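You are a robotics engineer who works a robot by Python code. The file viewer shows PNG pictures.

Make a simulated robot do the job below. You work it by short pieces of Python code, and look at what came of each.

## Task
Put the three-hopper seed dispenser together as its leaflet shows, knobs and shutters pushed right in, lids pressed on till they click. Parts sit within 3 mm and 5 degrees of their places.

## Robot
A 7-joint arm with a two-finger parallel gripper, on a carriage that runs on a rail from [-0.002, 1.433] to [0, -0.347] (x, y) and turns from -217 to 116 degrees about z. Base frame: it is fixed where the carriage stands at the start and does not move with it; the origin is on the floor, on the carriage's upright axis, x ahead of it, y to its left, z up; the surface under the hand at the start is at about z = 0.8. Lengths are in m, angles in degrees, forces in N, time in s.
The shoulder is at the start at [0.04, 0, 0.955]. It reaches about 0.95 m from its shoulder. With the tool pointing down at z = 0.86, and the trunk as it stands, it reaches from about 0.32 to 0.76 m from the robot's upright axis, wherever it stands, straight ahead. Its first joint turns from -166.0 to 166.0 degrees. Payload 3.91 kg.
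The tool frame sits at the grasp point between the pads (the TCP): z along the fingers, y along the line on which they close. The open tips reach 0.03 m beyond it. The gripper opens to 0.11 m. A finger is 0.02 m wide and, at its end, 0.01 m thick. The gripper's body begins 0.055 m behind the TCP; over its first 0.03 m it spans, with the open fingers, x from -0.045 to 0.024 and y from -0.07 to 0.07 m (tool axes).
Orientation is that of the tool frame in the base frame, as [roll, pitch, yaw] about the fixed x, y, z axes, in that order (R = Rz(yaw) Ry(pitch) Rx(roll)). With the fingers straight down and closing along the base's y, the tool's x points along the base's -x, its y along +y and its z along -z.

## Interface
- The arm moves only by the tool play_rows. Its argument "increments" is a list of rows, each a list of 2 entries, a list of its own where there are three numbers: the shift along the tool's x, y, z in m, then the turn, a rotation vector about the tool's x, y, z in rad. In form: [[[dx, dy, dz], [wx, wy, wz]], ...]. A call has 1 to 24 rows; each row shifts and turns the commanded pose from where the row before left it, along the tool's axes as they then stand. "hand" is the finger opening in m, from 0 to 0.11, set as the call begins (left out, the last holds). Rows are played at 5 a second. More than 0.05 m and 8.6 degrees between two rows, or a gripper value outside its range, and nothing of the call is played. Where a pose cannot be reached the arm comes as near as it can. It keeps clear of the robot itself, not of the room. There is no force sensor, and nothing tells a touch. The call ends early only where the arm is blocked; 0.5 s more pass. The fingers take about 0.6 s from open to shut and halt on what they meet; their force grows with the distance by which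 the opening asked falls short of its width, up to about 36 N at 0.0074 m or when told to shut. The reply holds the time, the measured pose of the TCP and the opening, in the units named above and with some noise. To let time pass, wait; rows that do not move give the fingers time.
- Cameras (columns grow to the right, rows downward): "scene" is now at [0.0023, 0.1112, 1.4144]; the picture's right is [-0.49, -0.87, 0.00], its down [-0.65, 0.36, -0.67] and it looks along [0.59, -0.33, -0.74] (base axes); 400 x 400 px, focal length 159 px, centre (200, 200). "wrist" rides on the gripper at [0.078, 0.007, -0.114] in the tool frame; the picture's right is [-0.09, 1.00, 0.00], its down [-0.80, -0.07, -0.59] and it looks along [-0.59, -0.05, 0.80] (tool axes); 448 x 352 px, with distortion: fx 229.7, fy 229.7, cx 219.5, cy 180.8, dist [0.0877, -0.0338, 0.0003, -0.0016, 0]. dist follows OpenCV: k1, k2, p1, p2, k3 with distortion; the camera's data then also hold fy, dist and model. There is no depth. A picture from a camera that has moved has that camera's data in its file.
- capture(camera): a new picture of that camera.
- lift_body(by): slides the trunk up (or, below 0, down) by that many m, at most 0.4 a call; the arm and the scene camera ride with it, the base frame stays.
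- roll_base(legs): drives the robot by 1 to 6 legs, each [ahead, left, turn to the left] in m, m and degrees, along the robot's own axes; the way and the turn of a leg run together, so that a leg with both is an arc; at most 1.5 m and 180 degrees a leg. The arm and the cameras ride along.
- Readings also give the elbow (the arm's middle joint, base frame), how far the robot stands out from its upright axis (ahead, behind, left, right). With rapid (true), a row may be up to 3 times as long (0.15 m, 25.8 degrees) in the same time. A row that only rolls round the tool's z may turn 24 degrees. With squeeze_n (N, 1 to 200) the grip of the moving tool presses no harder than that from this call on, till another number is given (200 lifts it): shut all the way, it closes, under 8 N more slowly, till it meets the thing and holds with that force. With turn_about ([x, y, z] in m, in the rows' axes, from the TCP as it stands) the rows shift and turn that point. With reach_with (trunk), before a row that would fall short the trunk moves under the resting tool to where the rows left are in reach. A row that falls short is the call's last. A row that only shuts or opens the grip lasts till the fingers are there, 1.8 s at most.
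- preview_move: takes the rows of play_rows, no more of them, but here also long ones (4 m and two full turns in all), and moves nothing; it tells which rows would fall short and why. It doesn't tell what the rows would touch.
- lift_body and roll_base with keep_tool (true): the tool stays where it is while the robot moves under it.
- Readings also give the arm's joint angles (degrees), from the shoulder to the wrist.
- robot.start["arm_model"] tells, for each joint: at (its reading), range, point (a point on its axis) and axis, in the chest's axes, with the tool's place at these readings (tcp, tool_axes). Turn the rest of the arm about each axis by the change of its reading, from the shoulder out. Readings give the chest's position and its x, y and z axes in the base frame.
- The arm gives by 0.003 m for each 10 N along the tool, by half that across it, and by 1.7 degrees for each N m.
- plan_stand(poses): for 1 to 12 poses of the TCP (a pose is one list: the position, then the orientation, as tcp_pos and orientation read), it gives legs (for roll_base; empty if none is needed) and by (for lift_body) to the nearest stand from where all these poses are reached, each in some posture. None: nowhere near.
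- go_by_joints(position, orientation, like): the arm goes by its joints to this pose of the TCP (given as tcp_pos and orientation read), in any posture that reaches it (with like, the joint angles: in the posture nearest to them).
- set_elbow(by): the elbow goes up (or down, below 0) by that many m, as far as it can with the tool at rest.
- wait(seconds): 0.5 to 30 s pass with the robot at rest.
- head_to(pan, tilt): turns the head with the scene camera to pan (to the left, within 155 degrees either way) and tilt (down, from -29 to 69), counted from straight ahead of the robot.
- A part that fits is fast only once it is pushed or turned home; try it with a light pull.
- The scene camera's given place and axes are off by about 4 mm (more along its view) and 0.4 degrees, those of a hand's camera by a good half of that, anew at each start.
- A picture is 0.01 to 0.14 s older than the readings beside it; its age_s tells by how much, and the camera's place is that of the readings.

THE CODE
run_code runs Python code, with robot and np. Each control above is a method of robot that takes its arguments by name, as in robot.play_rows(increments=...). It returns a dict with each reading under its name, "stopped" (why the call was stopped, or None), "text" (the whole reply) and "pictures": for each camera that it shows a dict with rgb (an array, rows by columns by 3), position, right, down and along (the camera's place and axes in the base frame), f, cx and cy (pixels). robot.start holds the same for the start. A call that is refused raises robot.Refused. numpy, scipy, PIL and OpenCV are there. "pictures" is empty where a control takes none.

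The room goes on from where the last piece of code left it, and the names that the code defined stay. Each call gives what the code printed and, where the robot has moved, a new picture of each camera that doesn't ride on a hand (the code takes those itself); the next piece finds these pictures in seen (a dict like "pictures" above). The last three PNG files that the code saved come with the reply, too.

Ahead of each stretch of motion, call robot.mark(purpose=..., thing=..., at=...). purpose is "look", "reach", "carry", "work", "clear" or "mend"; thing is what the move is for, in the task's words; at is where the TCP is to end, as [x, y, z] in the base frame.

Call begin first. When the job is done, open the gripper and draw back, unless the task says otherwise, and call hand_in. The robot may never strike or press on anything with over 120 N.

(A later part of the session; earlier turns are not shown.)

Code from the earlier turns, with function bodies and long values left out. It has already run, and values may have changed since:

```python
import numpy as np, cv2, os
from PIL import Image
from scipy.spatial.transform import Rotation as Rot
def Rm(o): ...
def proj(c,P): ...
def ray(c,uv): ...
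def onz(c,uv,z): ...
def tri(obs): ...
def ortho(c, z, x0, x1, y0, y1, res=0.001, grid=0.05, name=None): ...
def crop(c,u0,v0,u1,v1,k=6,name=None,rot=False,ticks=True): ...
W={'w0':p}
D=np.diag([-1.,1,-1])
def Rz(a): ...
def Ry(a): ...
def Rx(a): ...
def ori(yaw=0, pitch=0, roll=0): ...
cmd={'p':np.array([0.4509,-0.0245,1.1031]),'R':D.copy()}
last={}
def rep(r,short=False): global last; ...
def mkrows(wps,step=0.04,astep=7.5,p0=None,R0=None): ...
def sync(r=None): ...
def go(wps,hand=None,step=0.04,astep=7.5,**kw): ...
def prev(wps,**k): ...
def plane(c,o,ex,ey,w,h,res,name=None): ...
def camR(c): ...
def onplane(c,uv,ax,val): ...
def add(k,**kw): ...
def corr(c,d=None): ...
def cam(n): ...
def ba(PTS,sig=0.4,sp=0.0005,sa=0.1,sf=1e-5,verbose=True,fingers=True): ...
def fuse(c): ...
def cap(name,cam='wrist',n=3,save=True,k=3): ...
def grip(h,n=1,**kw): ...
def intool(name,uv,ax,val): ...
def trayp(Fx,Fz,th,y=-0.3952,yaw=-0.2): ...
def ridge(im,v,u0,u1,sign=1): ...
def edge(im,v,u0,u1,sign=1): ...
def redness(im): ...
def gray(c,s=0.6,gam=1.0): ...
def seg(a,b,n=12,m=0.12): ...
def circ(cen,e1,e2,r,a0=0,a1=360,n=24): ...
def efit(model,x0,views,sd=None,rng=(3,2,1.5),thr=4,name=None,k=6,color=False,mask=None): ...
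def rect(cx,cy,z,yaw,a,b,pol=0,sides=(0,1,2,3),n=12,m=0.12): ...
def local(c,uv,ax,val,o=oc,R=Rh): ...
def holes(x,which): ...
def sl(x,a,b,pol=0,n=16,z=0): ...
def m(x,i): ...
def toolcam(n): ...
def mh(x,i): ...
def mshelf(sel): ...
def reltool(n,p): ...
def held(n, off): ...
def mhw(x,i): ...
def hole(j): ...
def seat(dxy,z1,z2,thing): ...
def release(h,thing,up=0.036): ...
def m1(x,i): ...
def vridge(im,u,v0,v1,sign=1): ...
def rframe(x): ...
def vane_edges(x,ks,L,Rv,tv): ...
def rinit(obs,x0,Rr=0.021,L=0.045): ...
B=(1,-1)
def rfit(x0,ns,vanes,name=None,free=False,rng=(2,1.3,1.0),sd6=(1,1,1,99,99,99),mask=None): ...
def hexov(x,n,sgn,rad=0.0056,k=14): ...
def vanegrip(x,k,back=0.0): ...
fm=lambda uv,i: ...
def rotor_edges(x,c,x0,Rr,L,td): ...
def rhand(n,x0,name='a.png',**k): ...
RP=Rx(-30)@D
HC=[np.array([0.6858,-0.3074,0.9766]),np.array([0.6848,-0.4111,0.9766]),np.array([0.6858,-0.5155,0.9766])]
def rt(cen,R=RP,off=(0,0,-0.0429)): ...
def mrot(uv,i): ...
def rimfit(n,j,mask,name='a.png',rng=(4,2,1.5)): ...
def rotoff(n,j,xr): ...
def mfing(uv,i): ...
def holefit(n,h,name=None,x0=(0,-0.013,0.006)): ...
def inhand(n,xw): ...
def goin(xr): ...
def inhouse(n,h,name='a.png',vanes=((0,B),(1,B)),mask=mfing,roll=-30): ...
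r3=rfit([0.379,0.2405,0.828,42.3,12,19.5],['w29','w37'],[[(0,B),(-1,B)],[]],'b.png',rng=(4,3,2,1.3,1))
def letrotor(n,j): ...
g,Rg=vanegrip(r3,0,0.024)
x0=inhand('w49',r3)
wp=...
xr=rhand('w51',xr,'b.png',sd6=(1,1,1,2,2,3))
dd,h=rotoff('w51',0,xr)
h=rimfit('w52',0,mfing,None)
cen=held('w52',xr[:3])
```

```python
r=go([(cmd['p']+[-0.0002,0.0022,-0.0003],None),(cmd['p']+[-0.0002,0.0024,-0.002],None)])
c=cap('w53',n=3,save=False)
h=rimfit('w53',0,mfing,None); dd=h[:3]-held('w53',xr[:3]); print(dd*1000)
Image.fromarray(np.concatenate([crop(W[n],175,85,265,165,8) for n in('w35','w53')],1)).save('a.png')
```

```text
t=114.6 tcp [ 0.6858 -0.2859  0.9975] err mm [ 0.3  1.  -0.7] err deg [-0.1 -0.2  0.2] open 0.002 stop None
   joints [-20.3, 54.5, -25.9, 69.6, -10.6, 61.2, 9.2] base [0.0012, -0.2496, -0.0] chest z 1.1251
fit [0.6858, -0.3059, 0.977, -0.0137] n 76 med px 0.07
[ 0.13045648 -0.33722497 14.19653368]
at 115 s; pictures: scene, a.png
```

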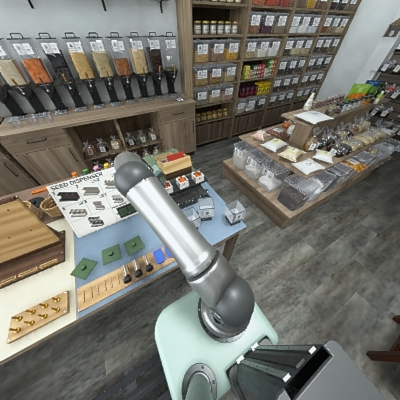

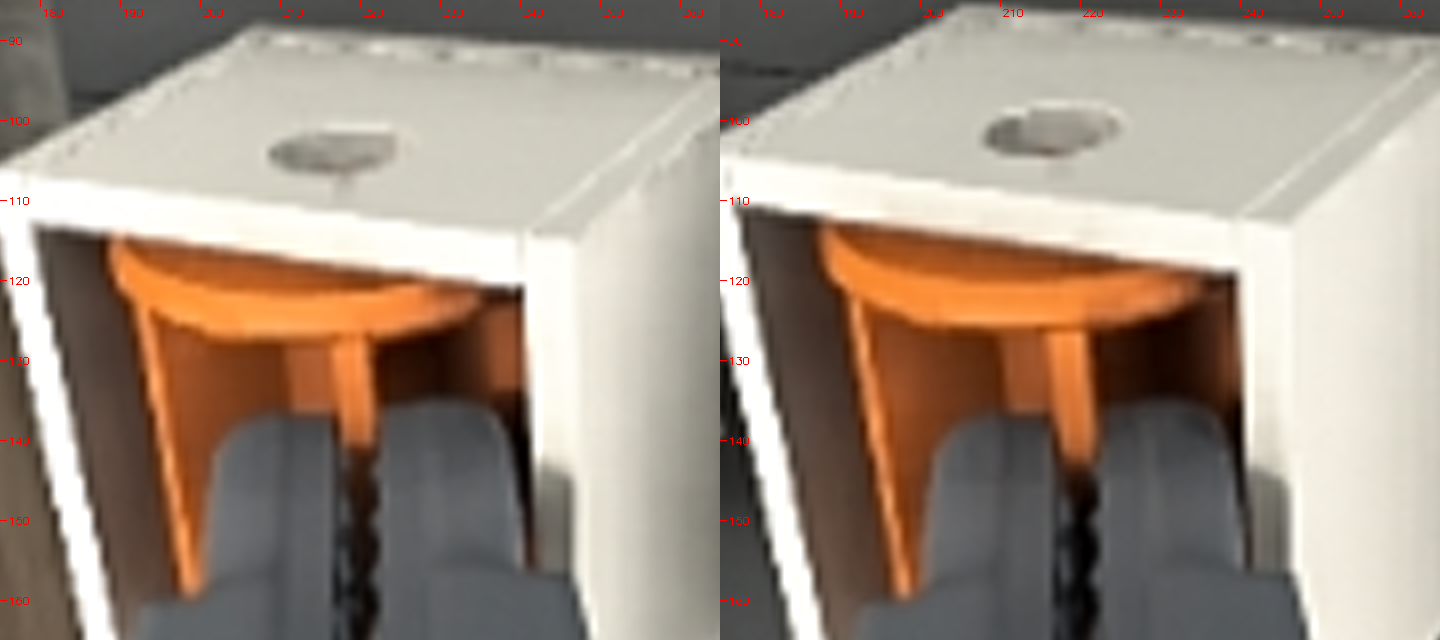

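```python
letrotor('w54',0)
for j in (1,2):
    h=rimfit('w54',j,None,None); inhouse('w54',h,None,vanes=((0,B),),mask=None)
crop(W['w54'],30,55,280,170,6,'b.png');
```

```text
t=115.2 tcp [ 0.685  -0.284   0.9966] err mm [-0.5  2.9 -1.6] err deg [-0.1 -0.2  0.3] open 0.0054 stop None
t=116.3 tcp [ 0.6865 -0.2616  1.0358] err mm [ 1.   2.8 -1.4] err deg [-0.1 -0.2  0.3] open 0.0054 stop None
   joints [-22.1, 52.1, -25.9, 67.3, -10.9, 66.3, 9.4] base [0.0012, -0.2496, -0.0] chest z 1.1251
fit [0.6859, -0.3052, 0.9758, 0.0319] n 107 med px 0.09
fit [0.6859, -0.3051, 0.9622, -27.8438] n 20 med px 0.16
roll -27.8
fit [0.6859, -0.4084, 0.9761, -0.0572] n 156 med px 0.19
fit [0.6859, -0.4084, 0.9626, -26.4052] n 16 med px 0.15
roll -26.4
fit [0.6852, -0.5113, 0.9767, 0.1394] n 156 med px 0.26
fit [0.6852, -0.5114, 0.9632, -31.5643] n 16 med px 0.2
roll -31.6
at 116 s; pictures: scene, a.png, b.png
```

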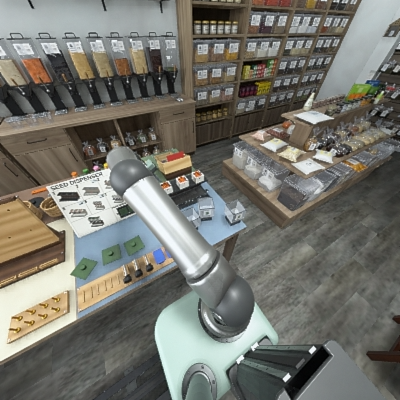

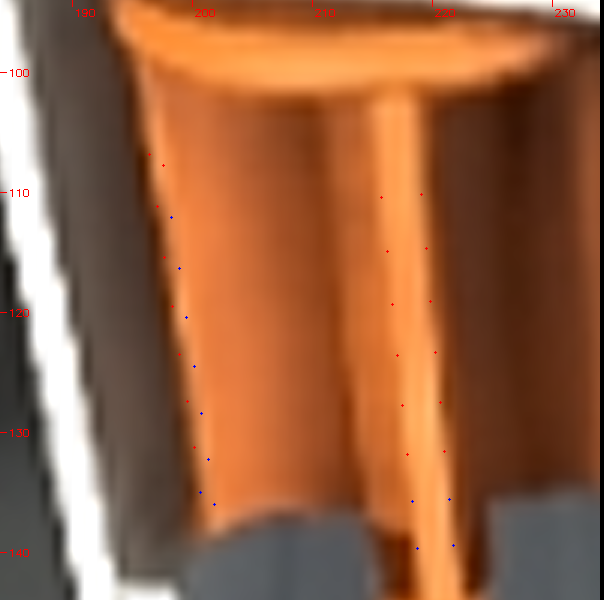

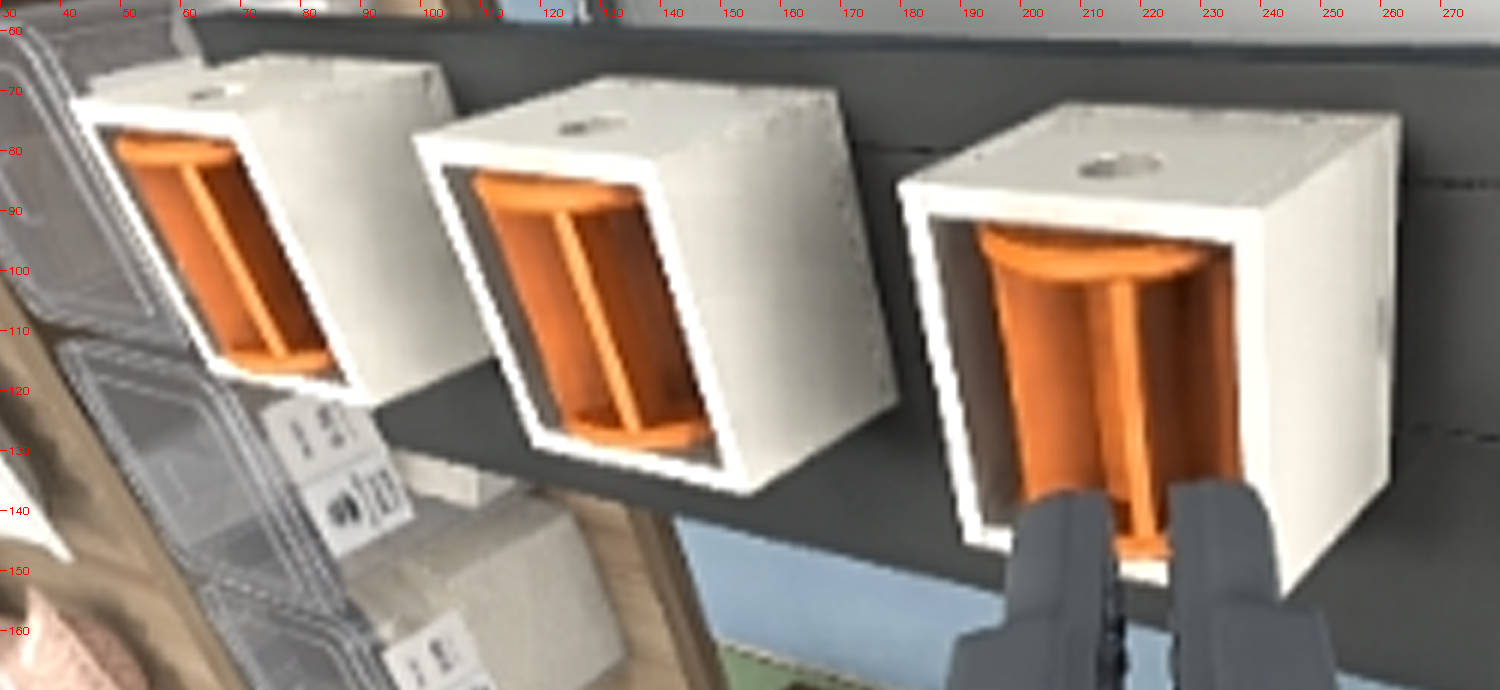

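```python
# knob frame: origin at the knob's outer face centre, +x along the shaft
def knob_edges(x,c,x0,Rk,Lk,Rn,Ln,Ls,rs,shaft=True,srange=None):
    R=Rz(x[3])@Ry(x[4]); o=np.array(x[:3]); ax=R[:,0]
    v=c['position']-o; vp=v-ax*(v@ax); dist=np.linalg.norm(vp); e1=vp/dist; e2=np.cross(ax,e1)
    out=[]
    for r_,a,b in ((Rk,0.003,Lk-0.003),(Rn,Lk+0.004,Lk+Ln-0.002)):
        s_=r_/dist
        for sg in(1,-1):
            w=r_*(s_*e1+sg*np.sqrt(1-s_*s_)*e2); out.append((*seg(o+w+ax*a,o+w+ax*b,8,0.02),0))
    t0=(c['position']-np.array(x0[:3]))@(Rz(x0[3])@Ry(x0[4]))[:,0]
    if t0<-0.008: out.append((*circ(o,e1,e2,Rk-0.002,110,255,14),0))
    elif t0>0.02: out.append((*circ(o+ax*0.002,e1,e2,Rk,-60,65,12),0))
    if t0<Lk: out.append((*circ(o+ax*(Lk-0.002),e1,e2,Rk,-75,80,16),0))
    if t0<Lk+Ln: out.append((*circ(o+ax*(Lk+Ln-0.0005),e1,e2,Rn,-70,80,10),0))
    if shaft:
        a,b=srange or (Lk+Ln+0.005,Lk+Ln+Ls-0.009)
        out.append((*seg(o+R@[a,0,rs],o+R@[b,0,rs],14,0.02),0))
    return out
for nm,obs in dict(
 K3tip={'w29':(169.5,138.5),'w30':(179,159.5),'w31':(176.5,171.5),'w6':(329.8,95),'w0':(257.5,47.8)},
 K2tip={'w29':(126.5,142),'w30':(144.5,150.5),'w31':(139.7,161),'w6':(337.3,56.7),'w0':(222.3,51.8),'w3':(119.5,44.7)},
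 K1tip={'w29':(82.5,144.8),'w30':(115,143.7),'w31':(108,152.5),'w6':(347.3,10),'w0':(188,54.8),'w3':(132.7,83)}).items():
    P_,e_=tri([(cam(n),uv) for n,uv in obs.items()]); print(nm,P_.round(4),np.round(e_,1))
def kfit(x0,cs,dims,free=False,name=None,sd5=(1,1,1,3,3),rng=(4,3,2,1.3),mask=None,**kw):
    cs=[cam(n) if isinstance(n,str) else n for n in cs]
    def m(x,i): return knob_edges(x,cs[i],x0,*x[5:],**kw)
    return efit(m,[*x0[:5],*dims],cs,sd=list(sd5)+([.003,.003,.002,.003,1e-6,1e-6] if free else [1e-6]*6),color=True,name=name,k=8,rng=rng,mask=mask)
KD=[0.017,0.02,0.007,0.011,0.06,0.0047]
k3=kfit([0.339,0.024,0.835,0,0],['w29','w31','w6'],KD,True,'a.png',shaft=False)
```

```text
K3tip [0.4253 0.0302 0.8335] [1.6 0.5 0.7 0.7 0.6]
K2tip [ 0.4254 -0.0202  0.8335] [0.8 0.8 0.6 1.  0.6 0.9]
K1tip [ 0.4253 -0.0701  0.8341] [0.7 1.5 0.4 1.4 0.2 1.2]
fit [0.3384, 0.0271, 0.8398, 0.6557, 8.2388, 0.0153, 0.0146, 0.0081, 0.0121, 0.06, 0.0047] n 109 med px 0.3
at 116 s; pictures: a.png
```

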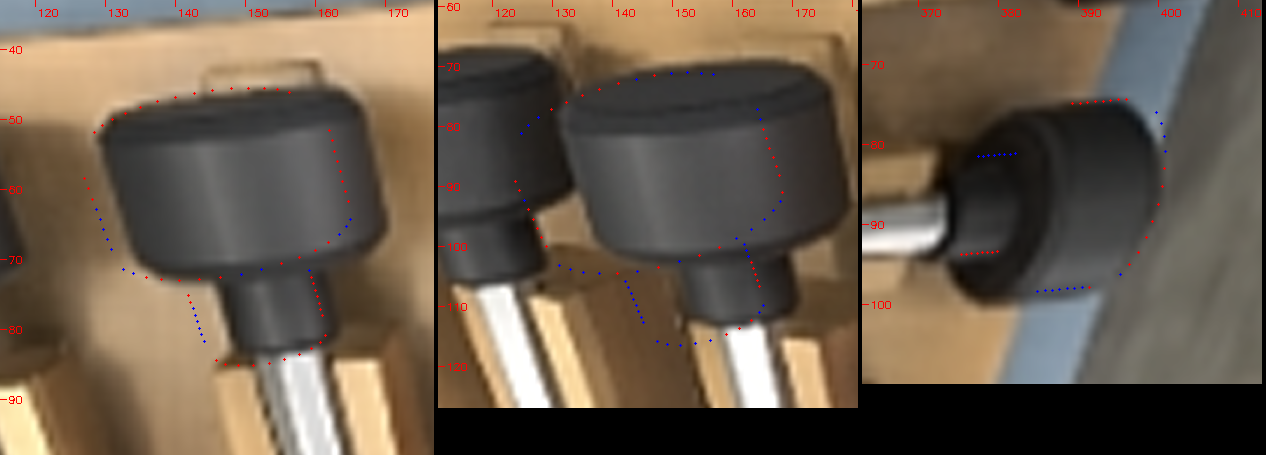

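```python
KD=[0.016,0.018,0.007,0.011,0.06,0.0047]
k3=kfit([0.338,0.030,0.834,0,0],['w29','w31','w6'],KD,True,'a.png',shaft=False,rng=(3,2,1.3),sd5=(1,1,1,1,1))
k2=kfit([0.338,-0.020,0.834,0,0],['w29','w3','w6'],k3[5:],True,'b.png',shaft=False,rng=(3,2,1.3),sd5=(1,1,1,1,1))
```

```text
fit [0.3372, 0.0306, 0.8309, -2.0698, -1.8899, 0.0168, 0.0176, 0.0082, 0.0102, 0.06, 0.0047] n 142 med px 0.24
fit [0.3375, -0.0202, 0.8333, -0.1732, -0.4337, 0.0165, 0.0171, 0.0075, 0.0111, 0.06, 0.0047] n 147 med px 0.18
at 116 s; pictures: a.png, b.png
```

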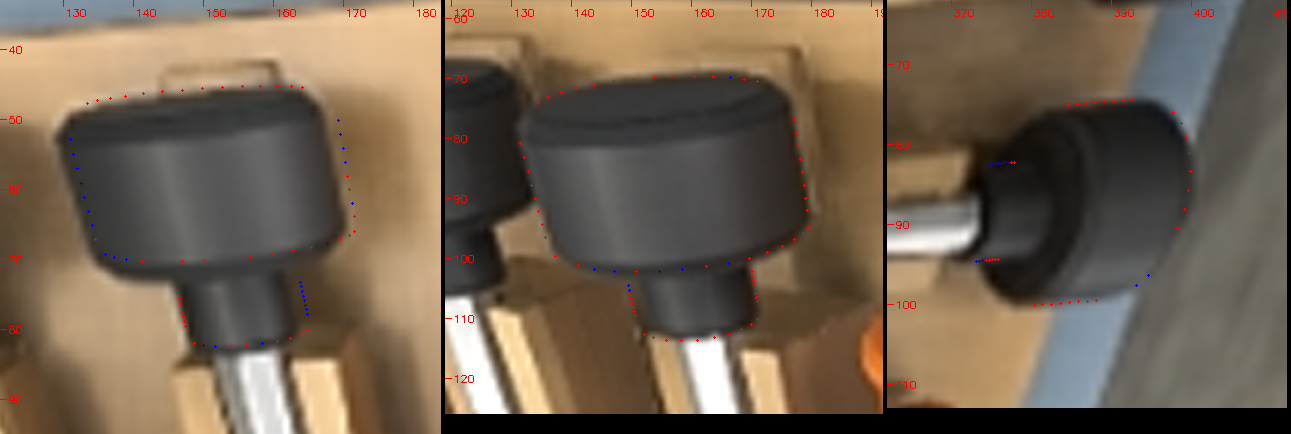

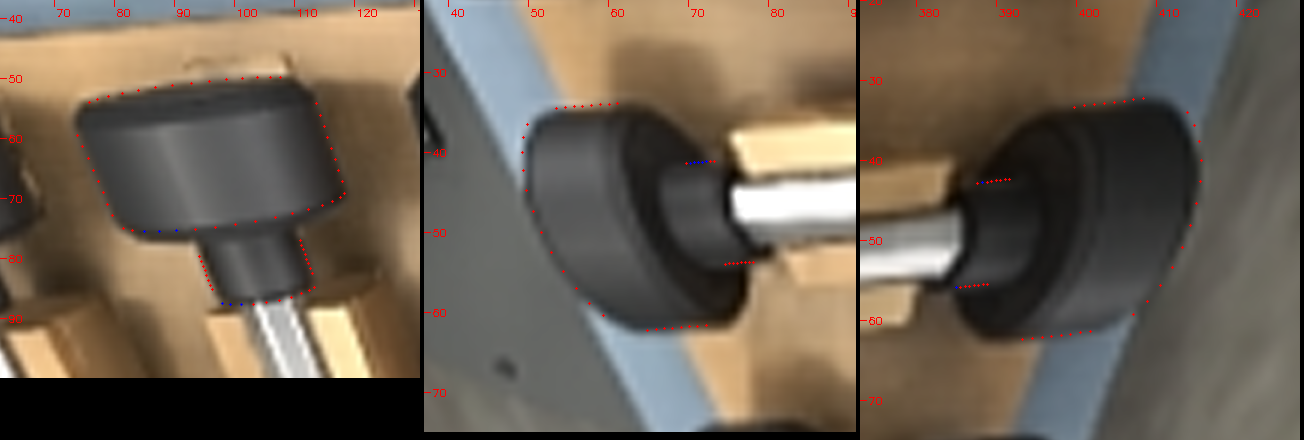

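```python
KD=[0.0165,0.0175,0.0075,0.0108,0.0597,0.0047]
KOFF=np.array([-0.009,0,-0.018])   # knob face centre in the upright hand frame
def knobgrip(y): return np.array([0.3375,y,0.8335])-KOFF
g=knobgrip(0.030)
robot.mark(purpose='reach',thing='knob',at=g.tolist())
wp=[(g+[0.03,-0.02,0.12],ori(0)),(g+[0,0,0.04],None,0.035)]
prev(wp+[(g,None)],step=0.048)
r=go(wp,hand=0.040,step=0.048)
c=cap('w55',n=3)
def mk(uv,i): return ~((abs(uv[:,0]-221)>27)&(abs(uv[:,0]-221)<70)&(uv[:,1]>131))&(uv[:,1]<207)
xk=kfit([*reltool('w55',[0.3375,0.030,0.8335]),0,0],[toolcam('w55')],KD,False,'a.png',sd5=(1,1,1,2,0.3),mask=mk)
```

```text
13 every row is in reach
t=119.1 tcp [0.3475 0.0313 0.8896] err mm [ 1.   1.3 -1.9] err deg [-0.3  0.2  0.1] open 0.0397 stop None
   joints [-49.3, 35.2, -7.5, 123.0, 11.0, 22.6, 32.8] base [0.0012, -0.2497, -0.0] chest z 1.1242
fit [-0.0117, -0.0027, -0.056, 5.0609, -0.1331, 0.0165, 0.0175, 0.0075, 0.0108, 0.0597, 0.0047] n 64 med px 0.43
at 119 s; pictures: scene, w55.png, a.png
```

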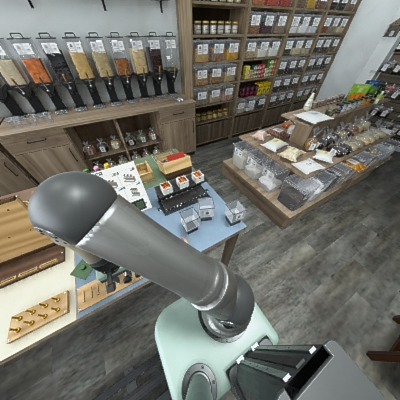

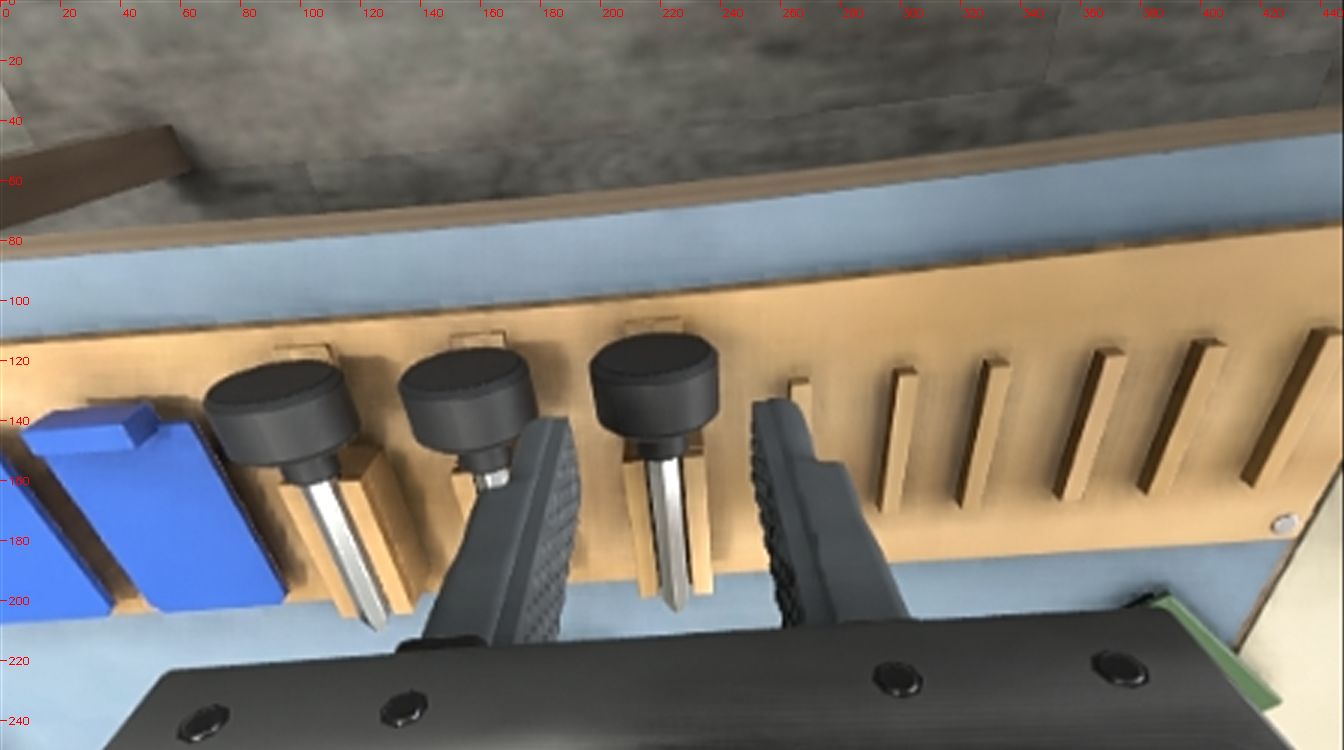

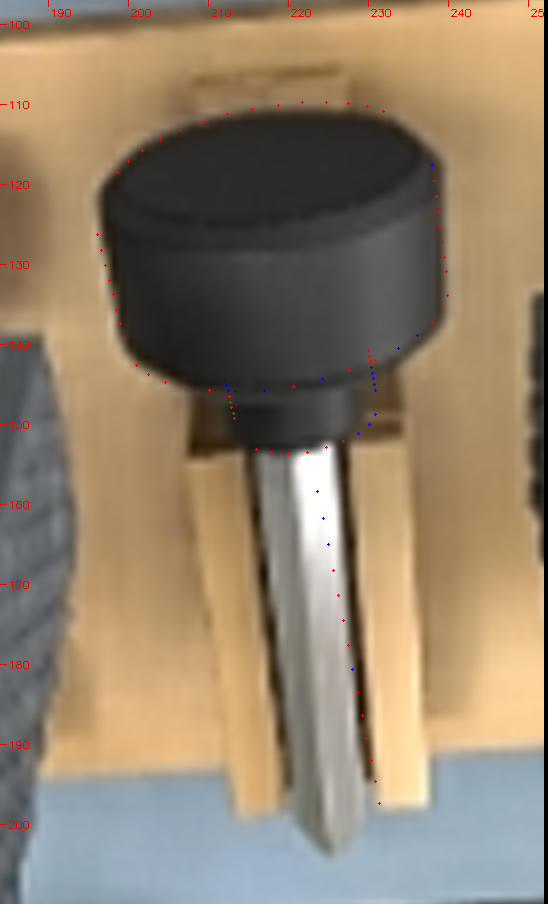

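```python
xk=kfit([*reltool('w55',[0.3375,0.030,0.8335]),0,0],[toolcam('w55')],KD,False,'b.png',sd5=(1,1,0.002,0.3,0.3),mask=mk,shaft=False,rng=(3,2,1.3))
print(proj(toolcam('w55'),xk[:3]+Rz(xk[3])@Ry(xk[4])@[0.088,0,0]), reltool('w55',[0.3375,0.030,0.8335]))
dlt=xk[:3]-KOFF
r=go([(cmd['p']+[dlt[0],dlt[1],-0.012],None),(cmd['p']+dlt,None)],step=0.014)
c=cap('w56',n=3)
xk=kfit([*KOFF,0,0],[toolcam('w56')],KD,False,'a.png',sd5=(1,1,0.003,0.3,0.3),mask=mk,shaft=False)
```

```text
fit [-0.0117, -0.0017, -0.0553, 0.0011, 0.0119, 0.0165, 0.0175, 0.0075, 0.0108, 0.0597, 0.0047] n 61 med px 0.15
[[225.99437706 202.74074856]] [-0.01023376 -0.00041836 -0.05633508]
t=120.1 tcp [0.3448 0.0301 0.8528] err mm [ 1.   1.8 -1.4] err deg [-0.2  0.2  0.1] open 0.0397 stop None
   joints [-47.8, 40.2, -5.8, 122.9, 12.0, 17.7, 31.8] base [0.0012, -0.2496, -0.0] chest z 1.1242
fit [-0.009, -0.0, -0.0192, -0.2242, -0.118, 0.0165, 0.0175, 0.0075, 0.0108, 0.0597, 0.0047] n 56 med px 0.18
at 120 s; pictures: scene, b.png, w56.png, a.png
```

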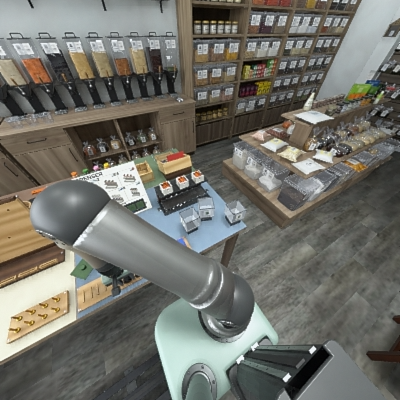

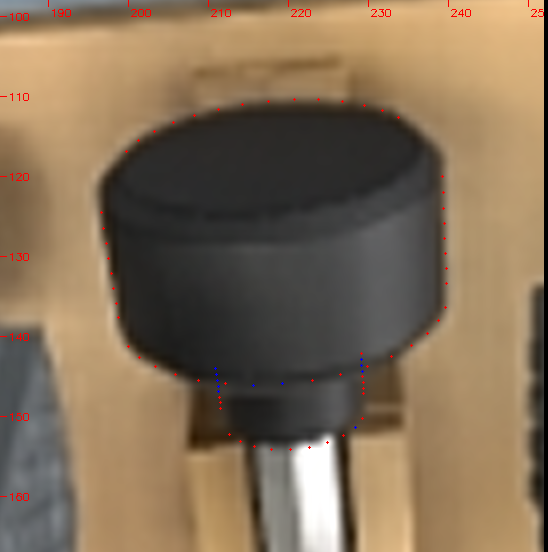

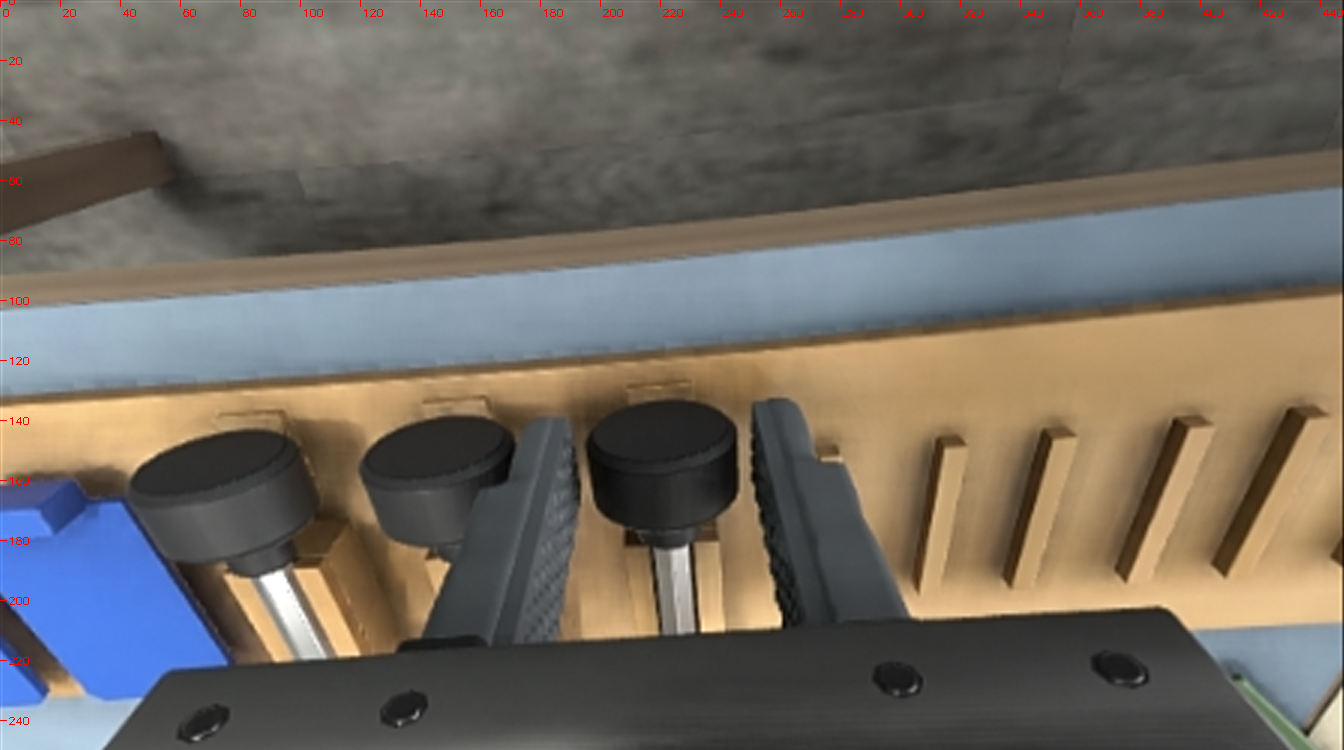

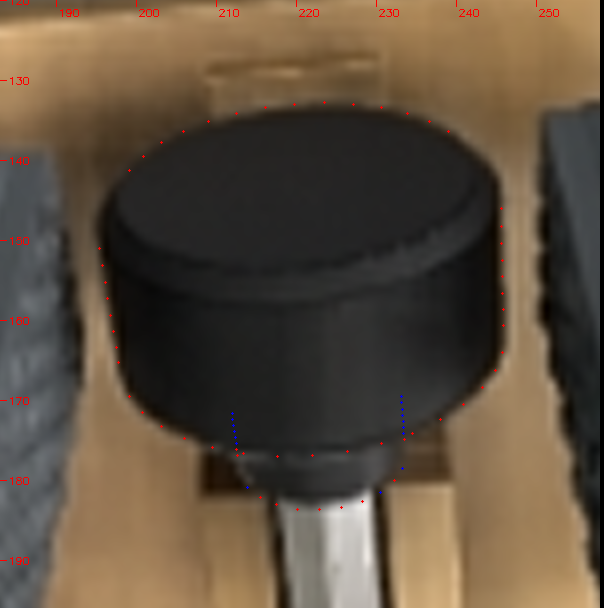

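```python
print('knob in hand by world estimate',reltool('w56',[0.3375,0.030,0.8335]), np.degrees(Rot.from_matrix(W['w56']['Rf']@D).as_rotvec()))
Rpick=W['w56']['Rf']
grip(0.0)
def mk2(uv,i): return (uv[:,1]<207)
def knobpose(j,gap,xk):  # TCP for the shaft's tip 'gap' in front of the housing's face
    return np.array([HC[j][0]-0.028-gap-0.088,HC[j][1],HC[j][2]-0.013])-xk[:3]
t=knobpose(2,0.008,xk)
robot.mark(purpose='carry',thing='knob',at=knobpose(2,-0.06,xk).tolist())
wp=[(cmd['p']+[0,0,0.045],None),([0.43,-0.18,1.0],None),(t+[-0.02,0.03,0.012],None),(t+[-0.001,-0.0015,0.001],None,0.02)]
r=go(wp,step=0.048)
c=cap('w57',n=3)
xk=kfit(xk,[toolcam('w57')],KD,False,'a.png',sd5=(1,1,0.001,0.5,0.5),mask=mk2,shaft=False,rng=(2,1.3))
def shafttip(n,xk,ax=None):
    c=W[n]; axl=D@Rpick.T@np.array([1,0,0.]) if ax is None else ax
    return held(n,xk[:3]+0.088*axl), c['Rf']@D@axl
tp,axw=shafttip('w57',xk); print(tp,axw,'hole',HC[2]+[-0.028,0,-0.013])
```

```text
knob in hand by world estimate [-0.00748023  0.00046771 -0.01928375] [-0.21656207  0.11568092  0.11535433]
t=120.6 tcp [0.3447 0.03   0.853 ] err mm [ 0.9  1.7 -1.2] err deg [-0.2  0.2  0.1] open 0.0324 stop None
t=124.3 tcp [ 0.5721 -0.5159  0.9829] err mm [ 2.3  1.1 -0.9] err deg [-0.2  0.2  0.1] open 0.0324 stop None
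   joints [17.0, 43.5, -13.9, 84.8, 11.7, 53.1, -34.5] base [0.0012, -0.2496, -0.0] chest z 1.1244
fit [-0.0089, 0.0, -0.0195, -0.2989, 0.7876, 0.0165, 0.0175, 0.0075, 0.0108, 0.0597, 0.0047] n 47 med px 0.3
[ 0.65119761 -0.51558574  0.964239  ] [ 9.99999736e-01  6.48682470e-04 -3.28380640e-04] hole [ 0.6578 -0.5155  0.9636]
at 124 s; pictures: scene, w57.png, a.png
```

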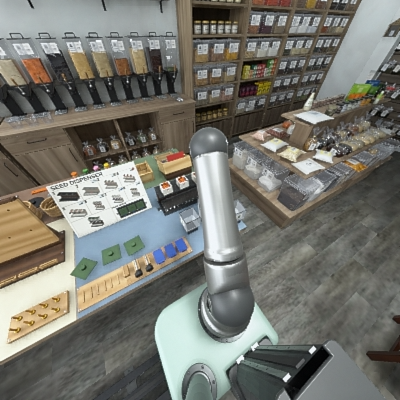

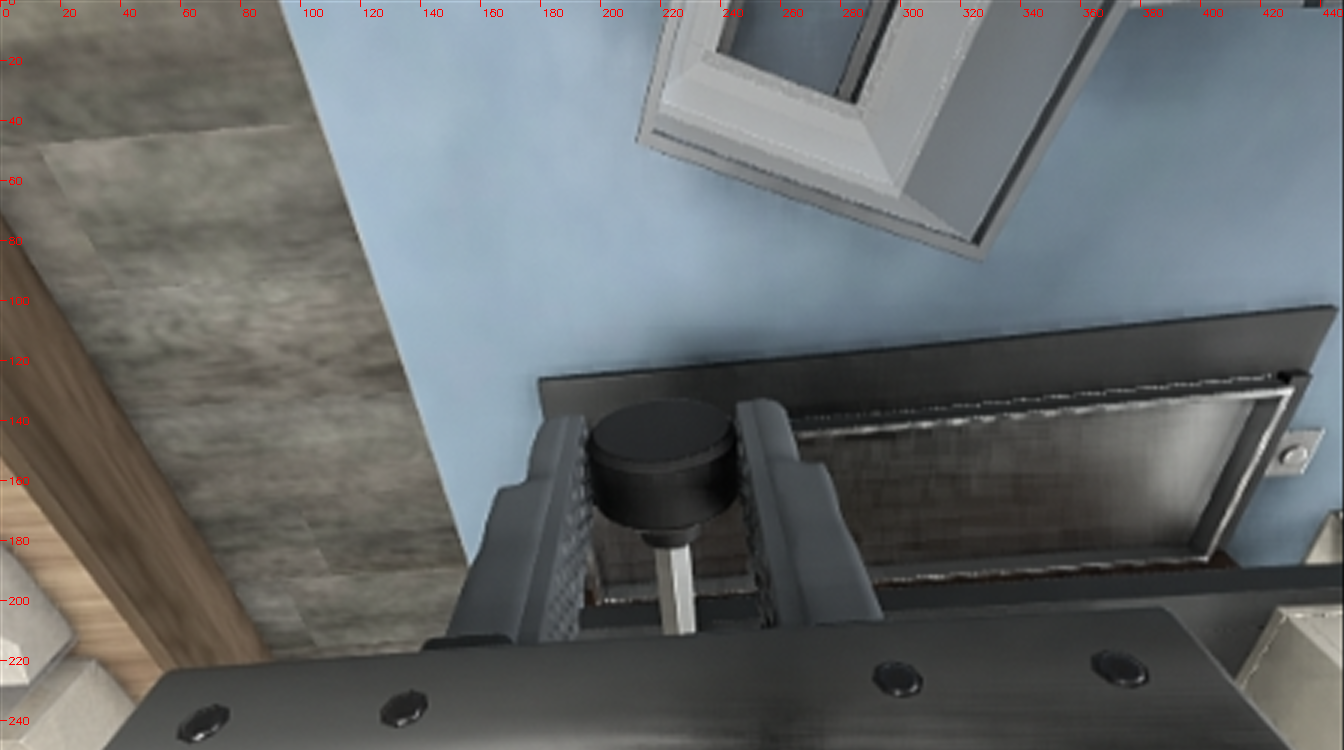

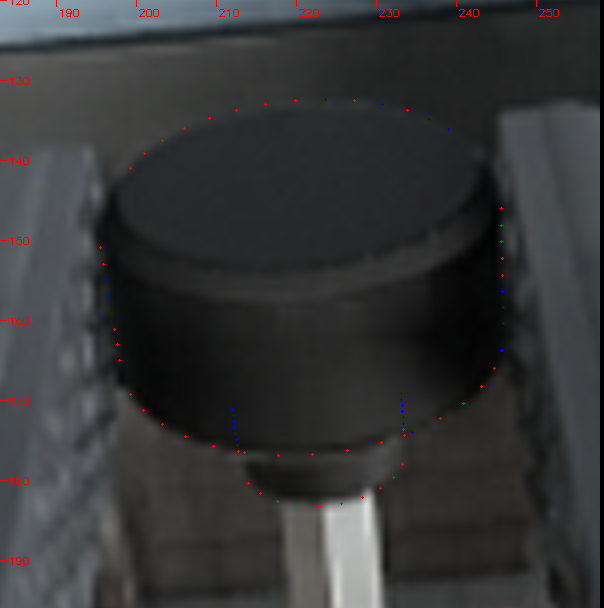

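```python
print(onz(cam('w57'),[(179.6,126.3),(444.5,102)],0.802).round(4))
r=go([(cmd['p']+[0.020,0,0],None)],step=0.003)
c=cap('w58',n=2,save=False)
Image.fromarray(np.concatenate([crop(W[n],170,120,280,215,6) for n in('w57','w58')],1)).save('a.png')
```

```text
[[ 0.6174 -0.5764  0.802 ]
 [ 0.6172 -0.2444  0.802 ]]
t=125.9 tcp [ 0.5923 -0.5145  0.9846] err mm [2.5 2.5 0.8] err deg [-0.2  0.2  0.1] open 0.0324 stop None
   joints [16.6, 45.9, -13.8, 80.2, 11.7, 55.3, -33.2] base [0.0012, -0.2496, -0.0] chest z 1.1244
at 126 s; pictures: scene, a.png
```

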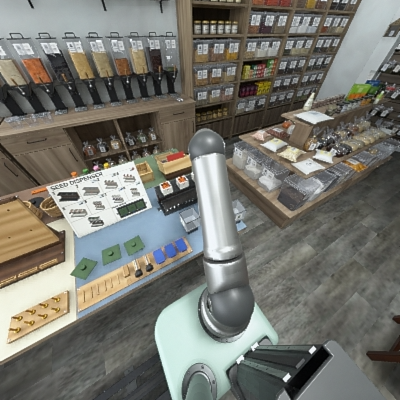

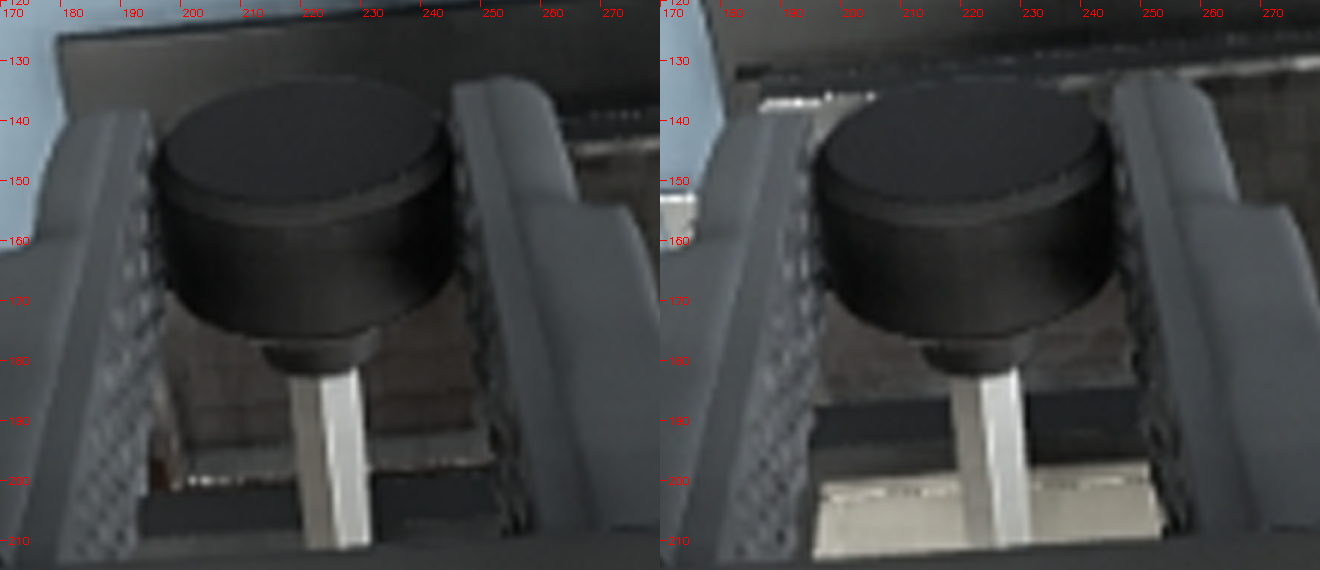

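```python
r=go([(cmd['p']+[0.032,0,-0.0012],None)],step=0.005)
c=cap('w59',n=2,save=False)
crop(W['w59'],160,100,290,215,8,'a.png');
```

```text
t=127.8 tcp [ 0.6247 -0.515   0.983 ] err mm [2.9 2.  0.4] err deg [-0.2  0.1  0.1] open 0.0324 stop None
   joints [16.5, 50.3, -13.4, 71.7, 11.8, 59.2, -31.5] base [0.0012, -0.2496, -0.0] chest z 1.1244
at 128 s; pictures: scene, a.png
```

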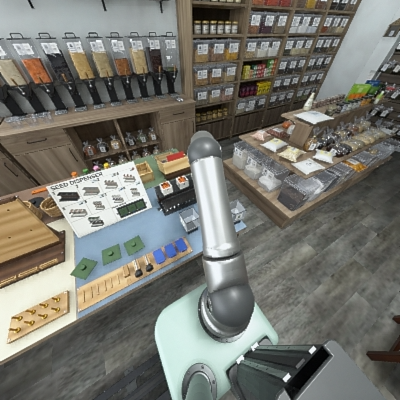

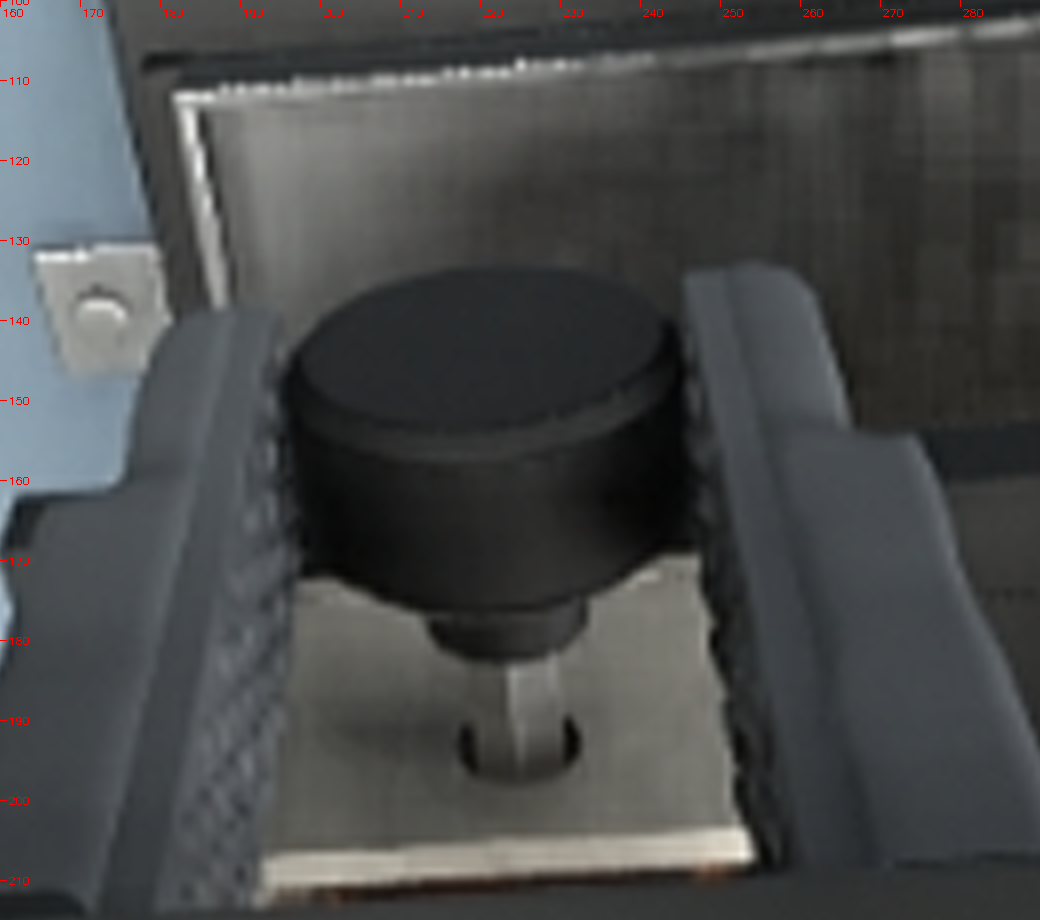

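```python
robot.mark(purpose='work',thing='knob',at=[0.6385,-0.515,0.983])
r=go([(cmd['p']+[0.018,0,0],None)],step=0.004)
c=cap('w60',n=2,save=False)
crop(W['w60'],160,100,290,215,8,'a.png');
```

```text
t=129.1 tcp [ 0.639  -0.5147  0.9834] err mm [-0.8  2.3  0.8] err deg [-0.2  0.8 -0.1] open 0.0324 stop None
   joints [16.3, 52.8, -13.4, 66.6, 11.5, 62.5, -30.2] base [0.0011, -0.2496, -0.0] chest z 1.1252
at 129 s; pictures: scene, a.png
```

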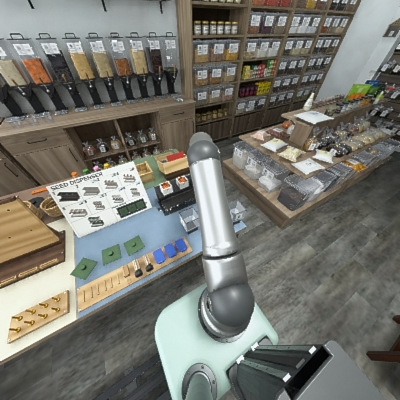

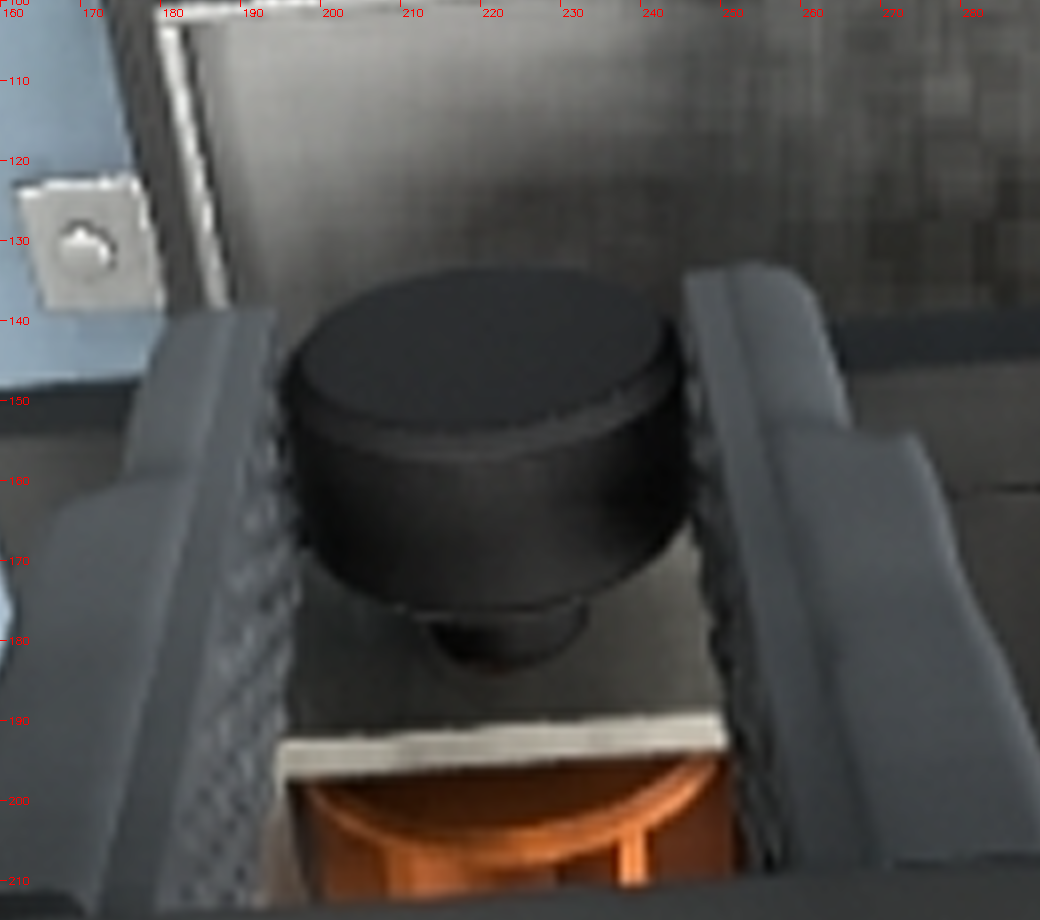

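```python
def vedge(im,u,v0,v1,sign=1): return edge(np.ascontiguousarray(im.transpose(1,0,2)),u,v0,v1,sign)
def facegap(n,xk):
    im=W[n]['rgb']; q=[(u,vedge(im,u,180,207,1)) for u in (205,222,240)]
    Q=onz(toolcam(n),q,xk[2]+0.013); print(n,np.round(q,1).tolist(),'face - neck end, mm',((Q[:,0]-(xk[0]+0.0283))*1000).round(1))
facegap('w60',xk)
p_in=cmd['p'].copy()
r=go([(cmd['p']+[-0.0075,0,0],None)],step=0.003)
c=cap('w61',n=2,save=False); facegap('w61',xk)
Image.fromarray(np.concatenate([crop(W[n],180,125,265,215,8) for n in('w60','w61')],1)).save('a.png')
```

```text
w60 [[205.0, 192.0], [222.0, 190.6], [240.0, 189.6]] face - neck end, mm [1.6 1.3 1.6]
t=130.0 tcp [ 0.6353 -0.5138  0.9824] err mm [ 3.   3.2 -0.2] err deg [-0.3 -0.   0.1] open 0.0324 stop None
   joints [15.6, 51.9, -14.7, 68.8, 13.0, 60.8, -31.4] base [0.0012, -0.2496, -0.0] chest z 1.1263
w61 [[205.0, 193.6], [222.0, 192.2], [240.0, 191.2]] face - neck end, mm [3.  2.8 2.9]
at 130 s; pictures: scene, a.png
```

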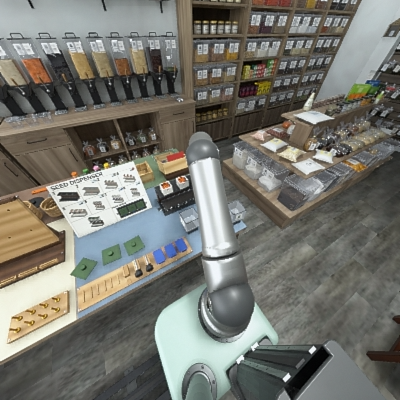

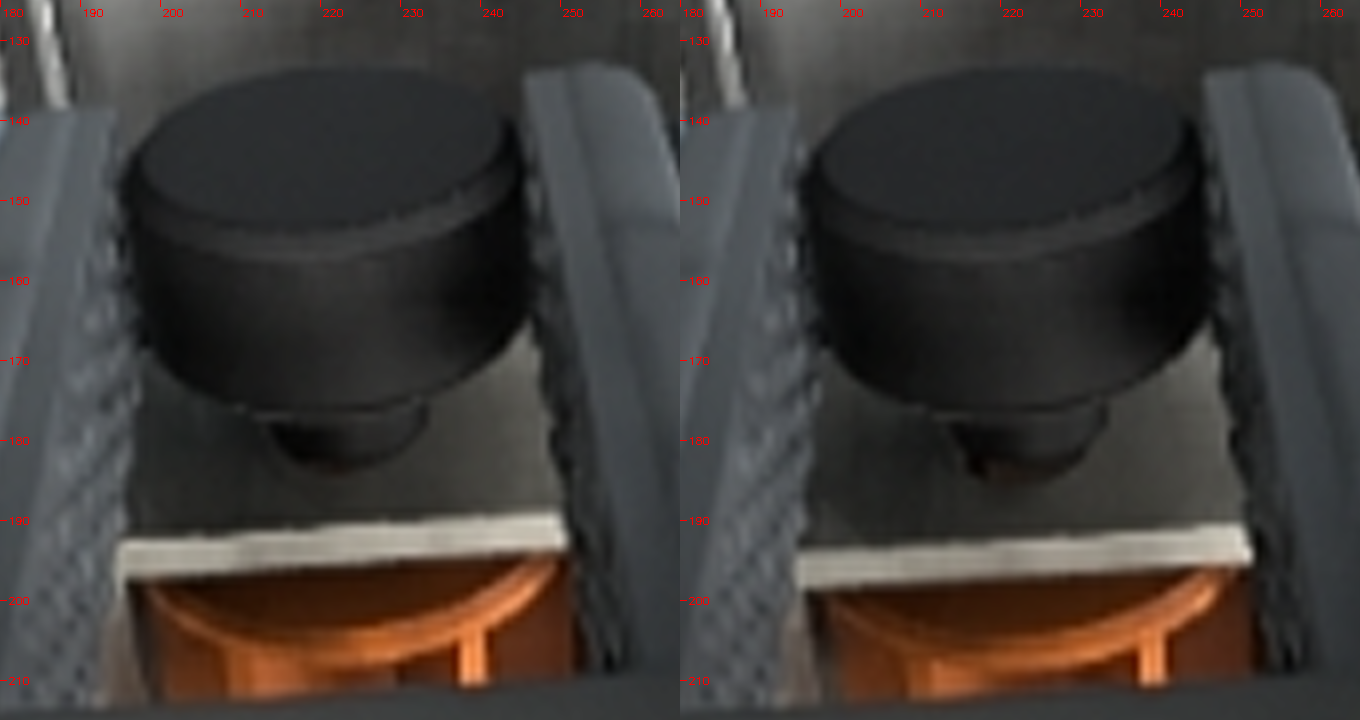

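```python
r=go([(p_in+[0.004,-0.0005,0],None)],step=0.004)
c=cap('w62',n=2,save=False); facegap('w62',xk)
Image.fromarray(np.concatenate([crop(W[n],180,125,265,215,8) for n in('w60','w62')],1)).save('a.png')
```

```text
t=130.9 tcp [ 0.6379 -0.5144  0.9842] err mm [-5.9  3.1  1.6] err deg [-0.   1.1  0.1] open 0.0324 stop None
   joints [15.7, 53.4, -14.8, 65.7, 12.6, 63.6, -30.7] base [0.0011, -0.2496, -0.0] chest z 1.1267
w62 [[205.0, 192.1], [222.0, 190.5], [240.0, 189.6]] face - neck end, mm [1.6 1.3 1.6]
at 131 s; pictures: scene, a.png
```

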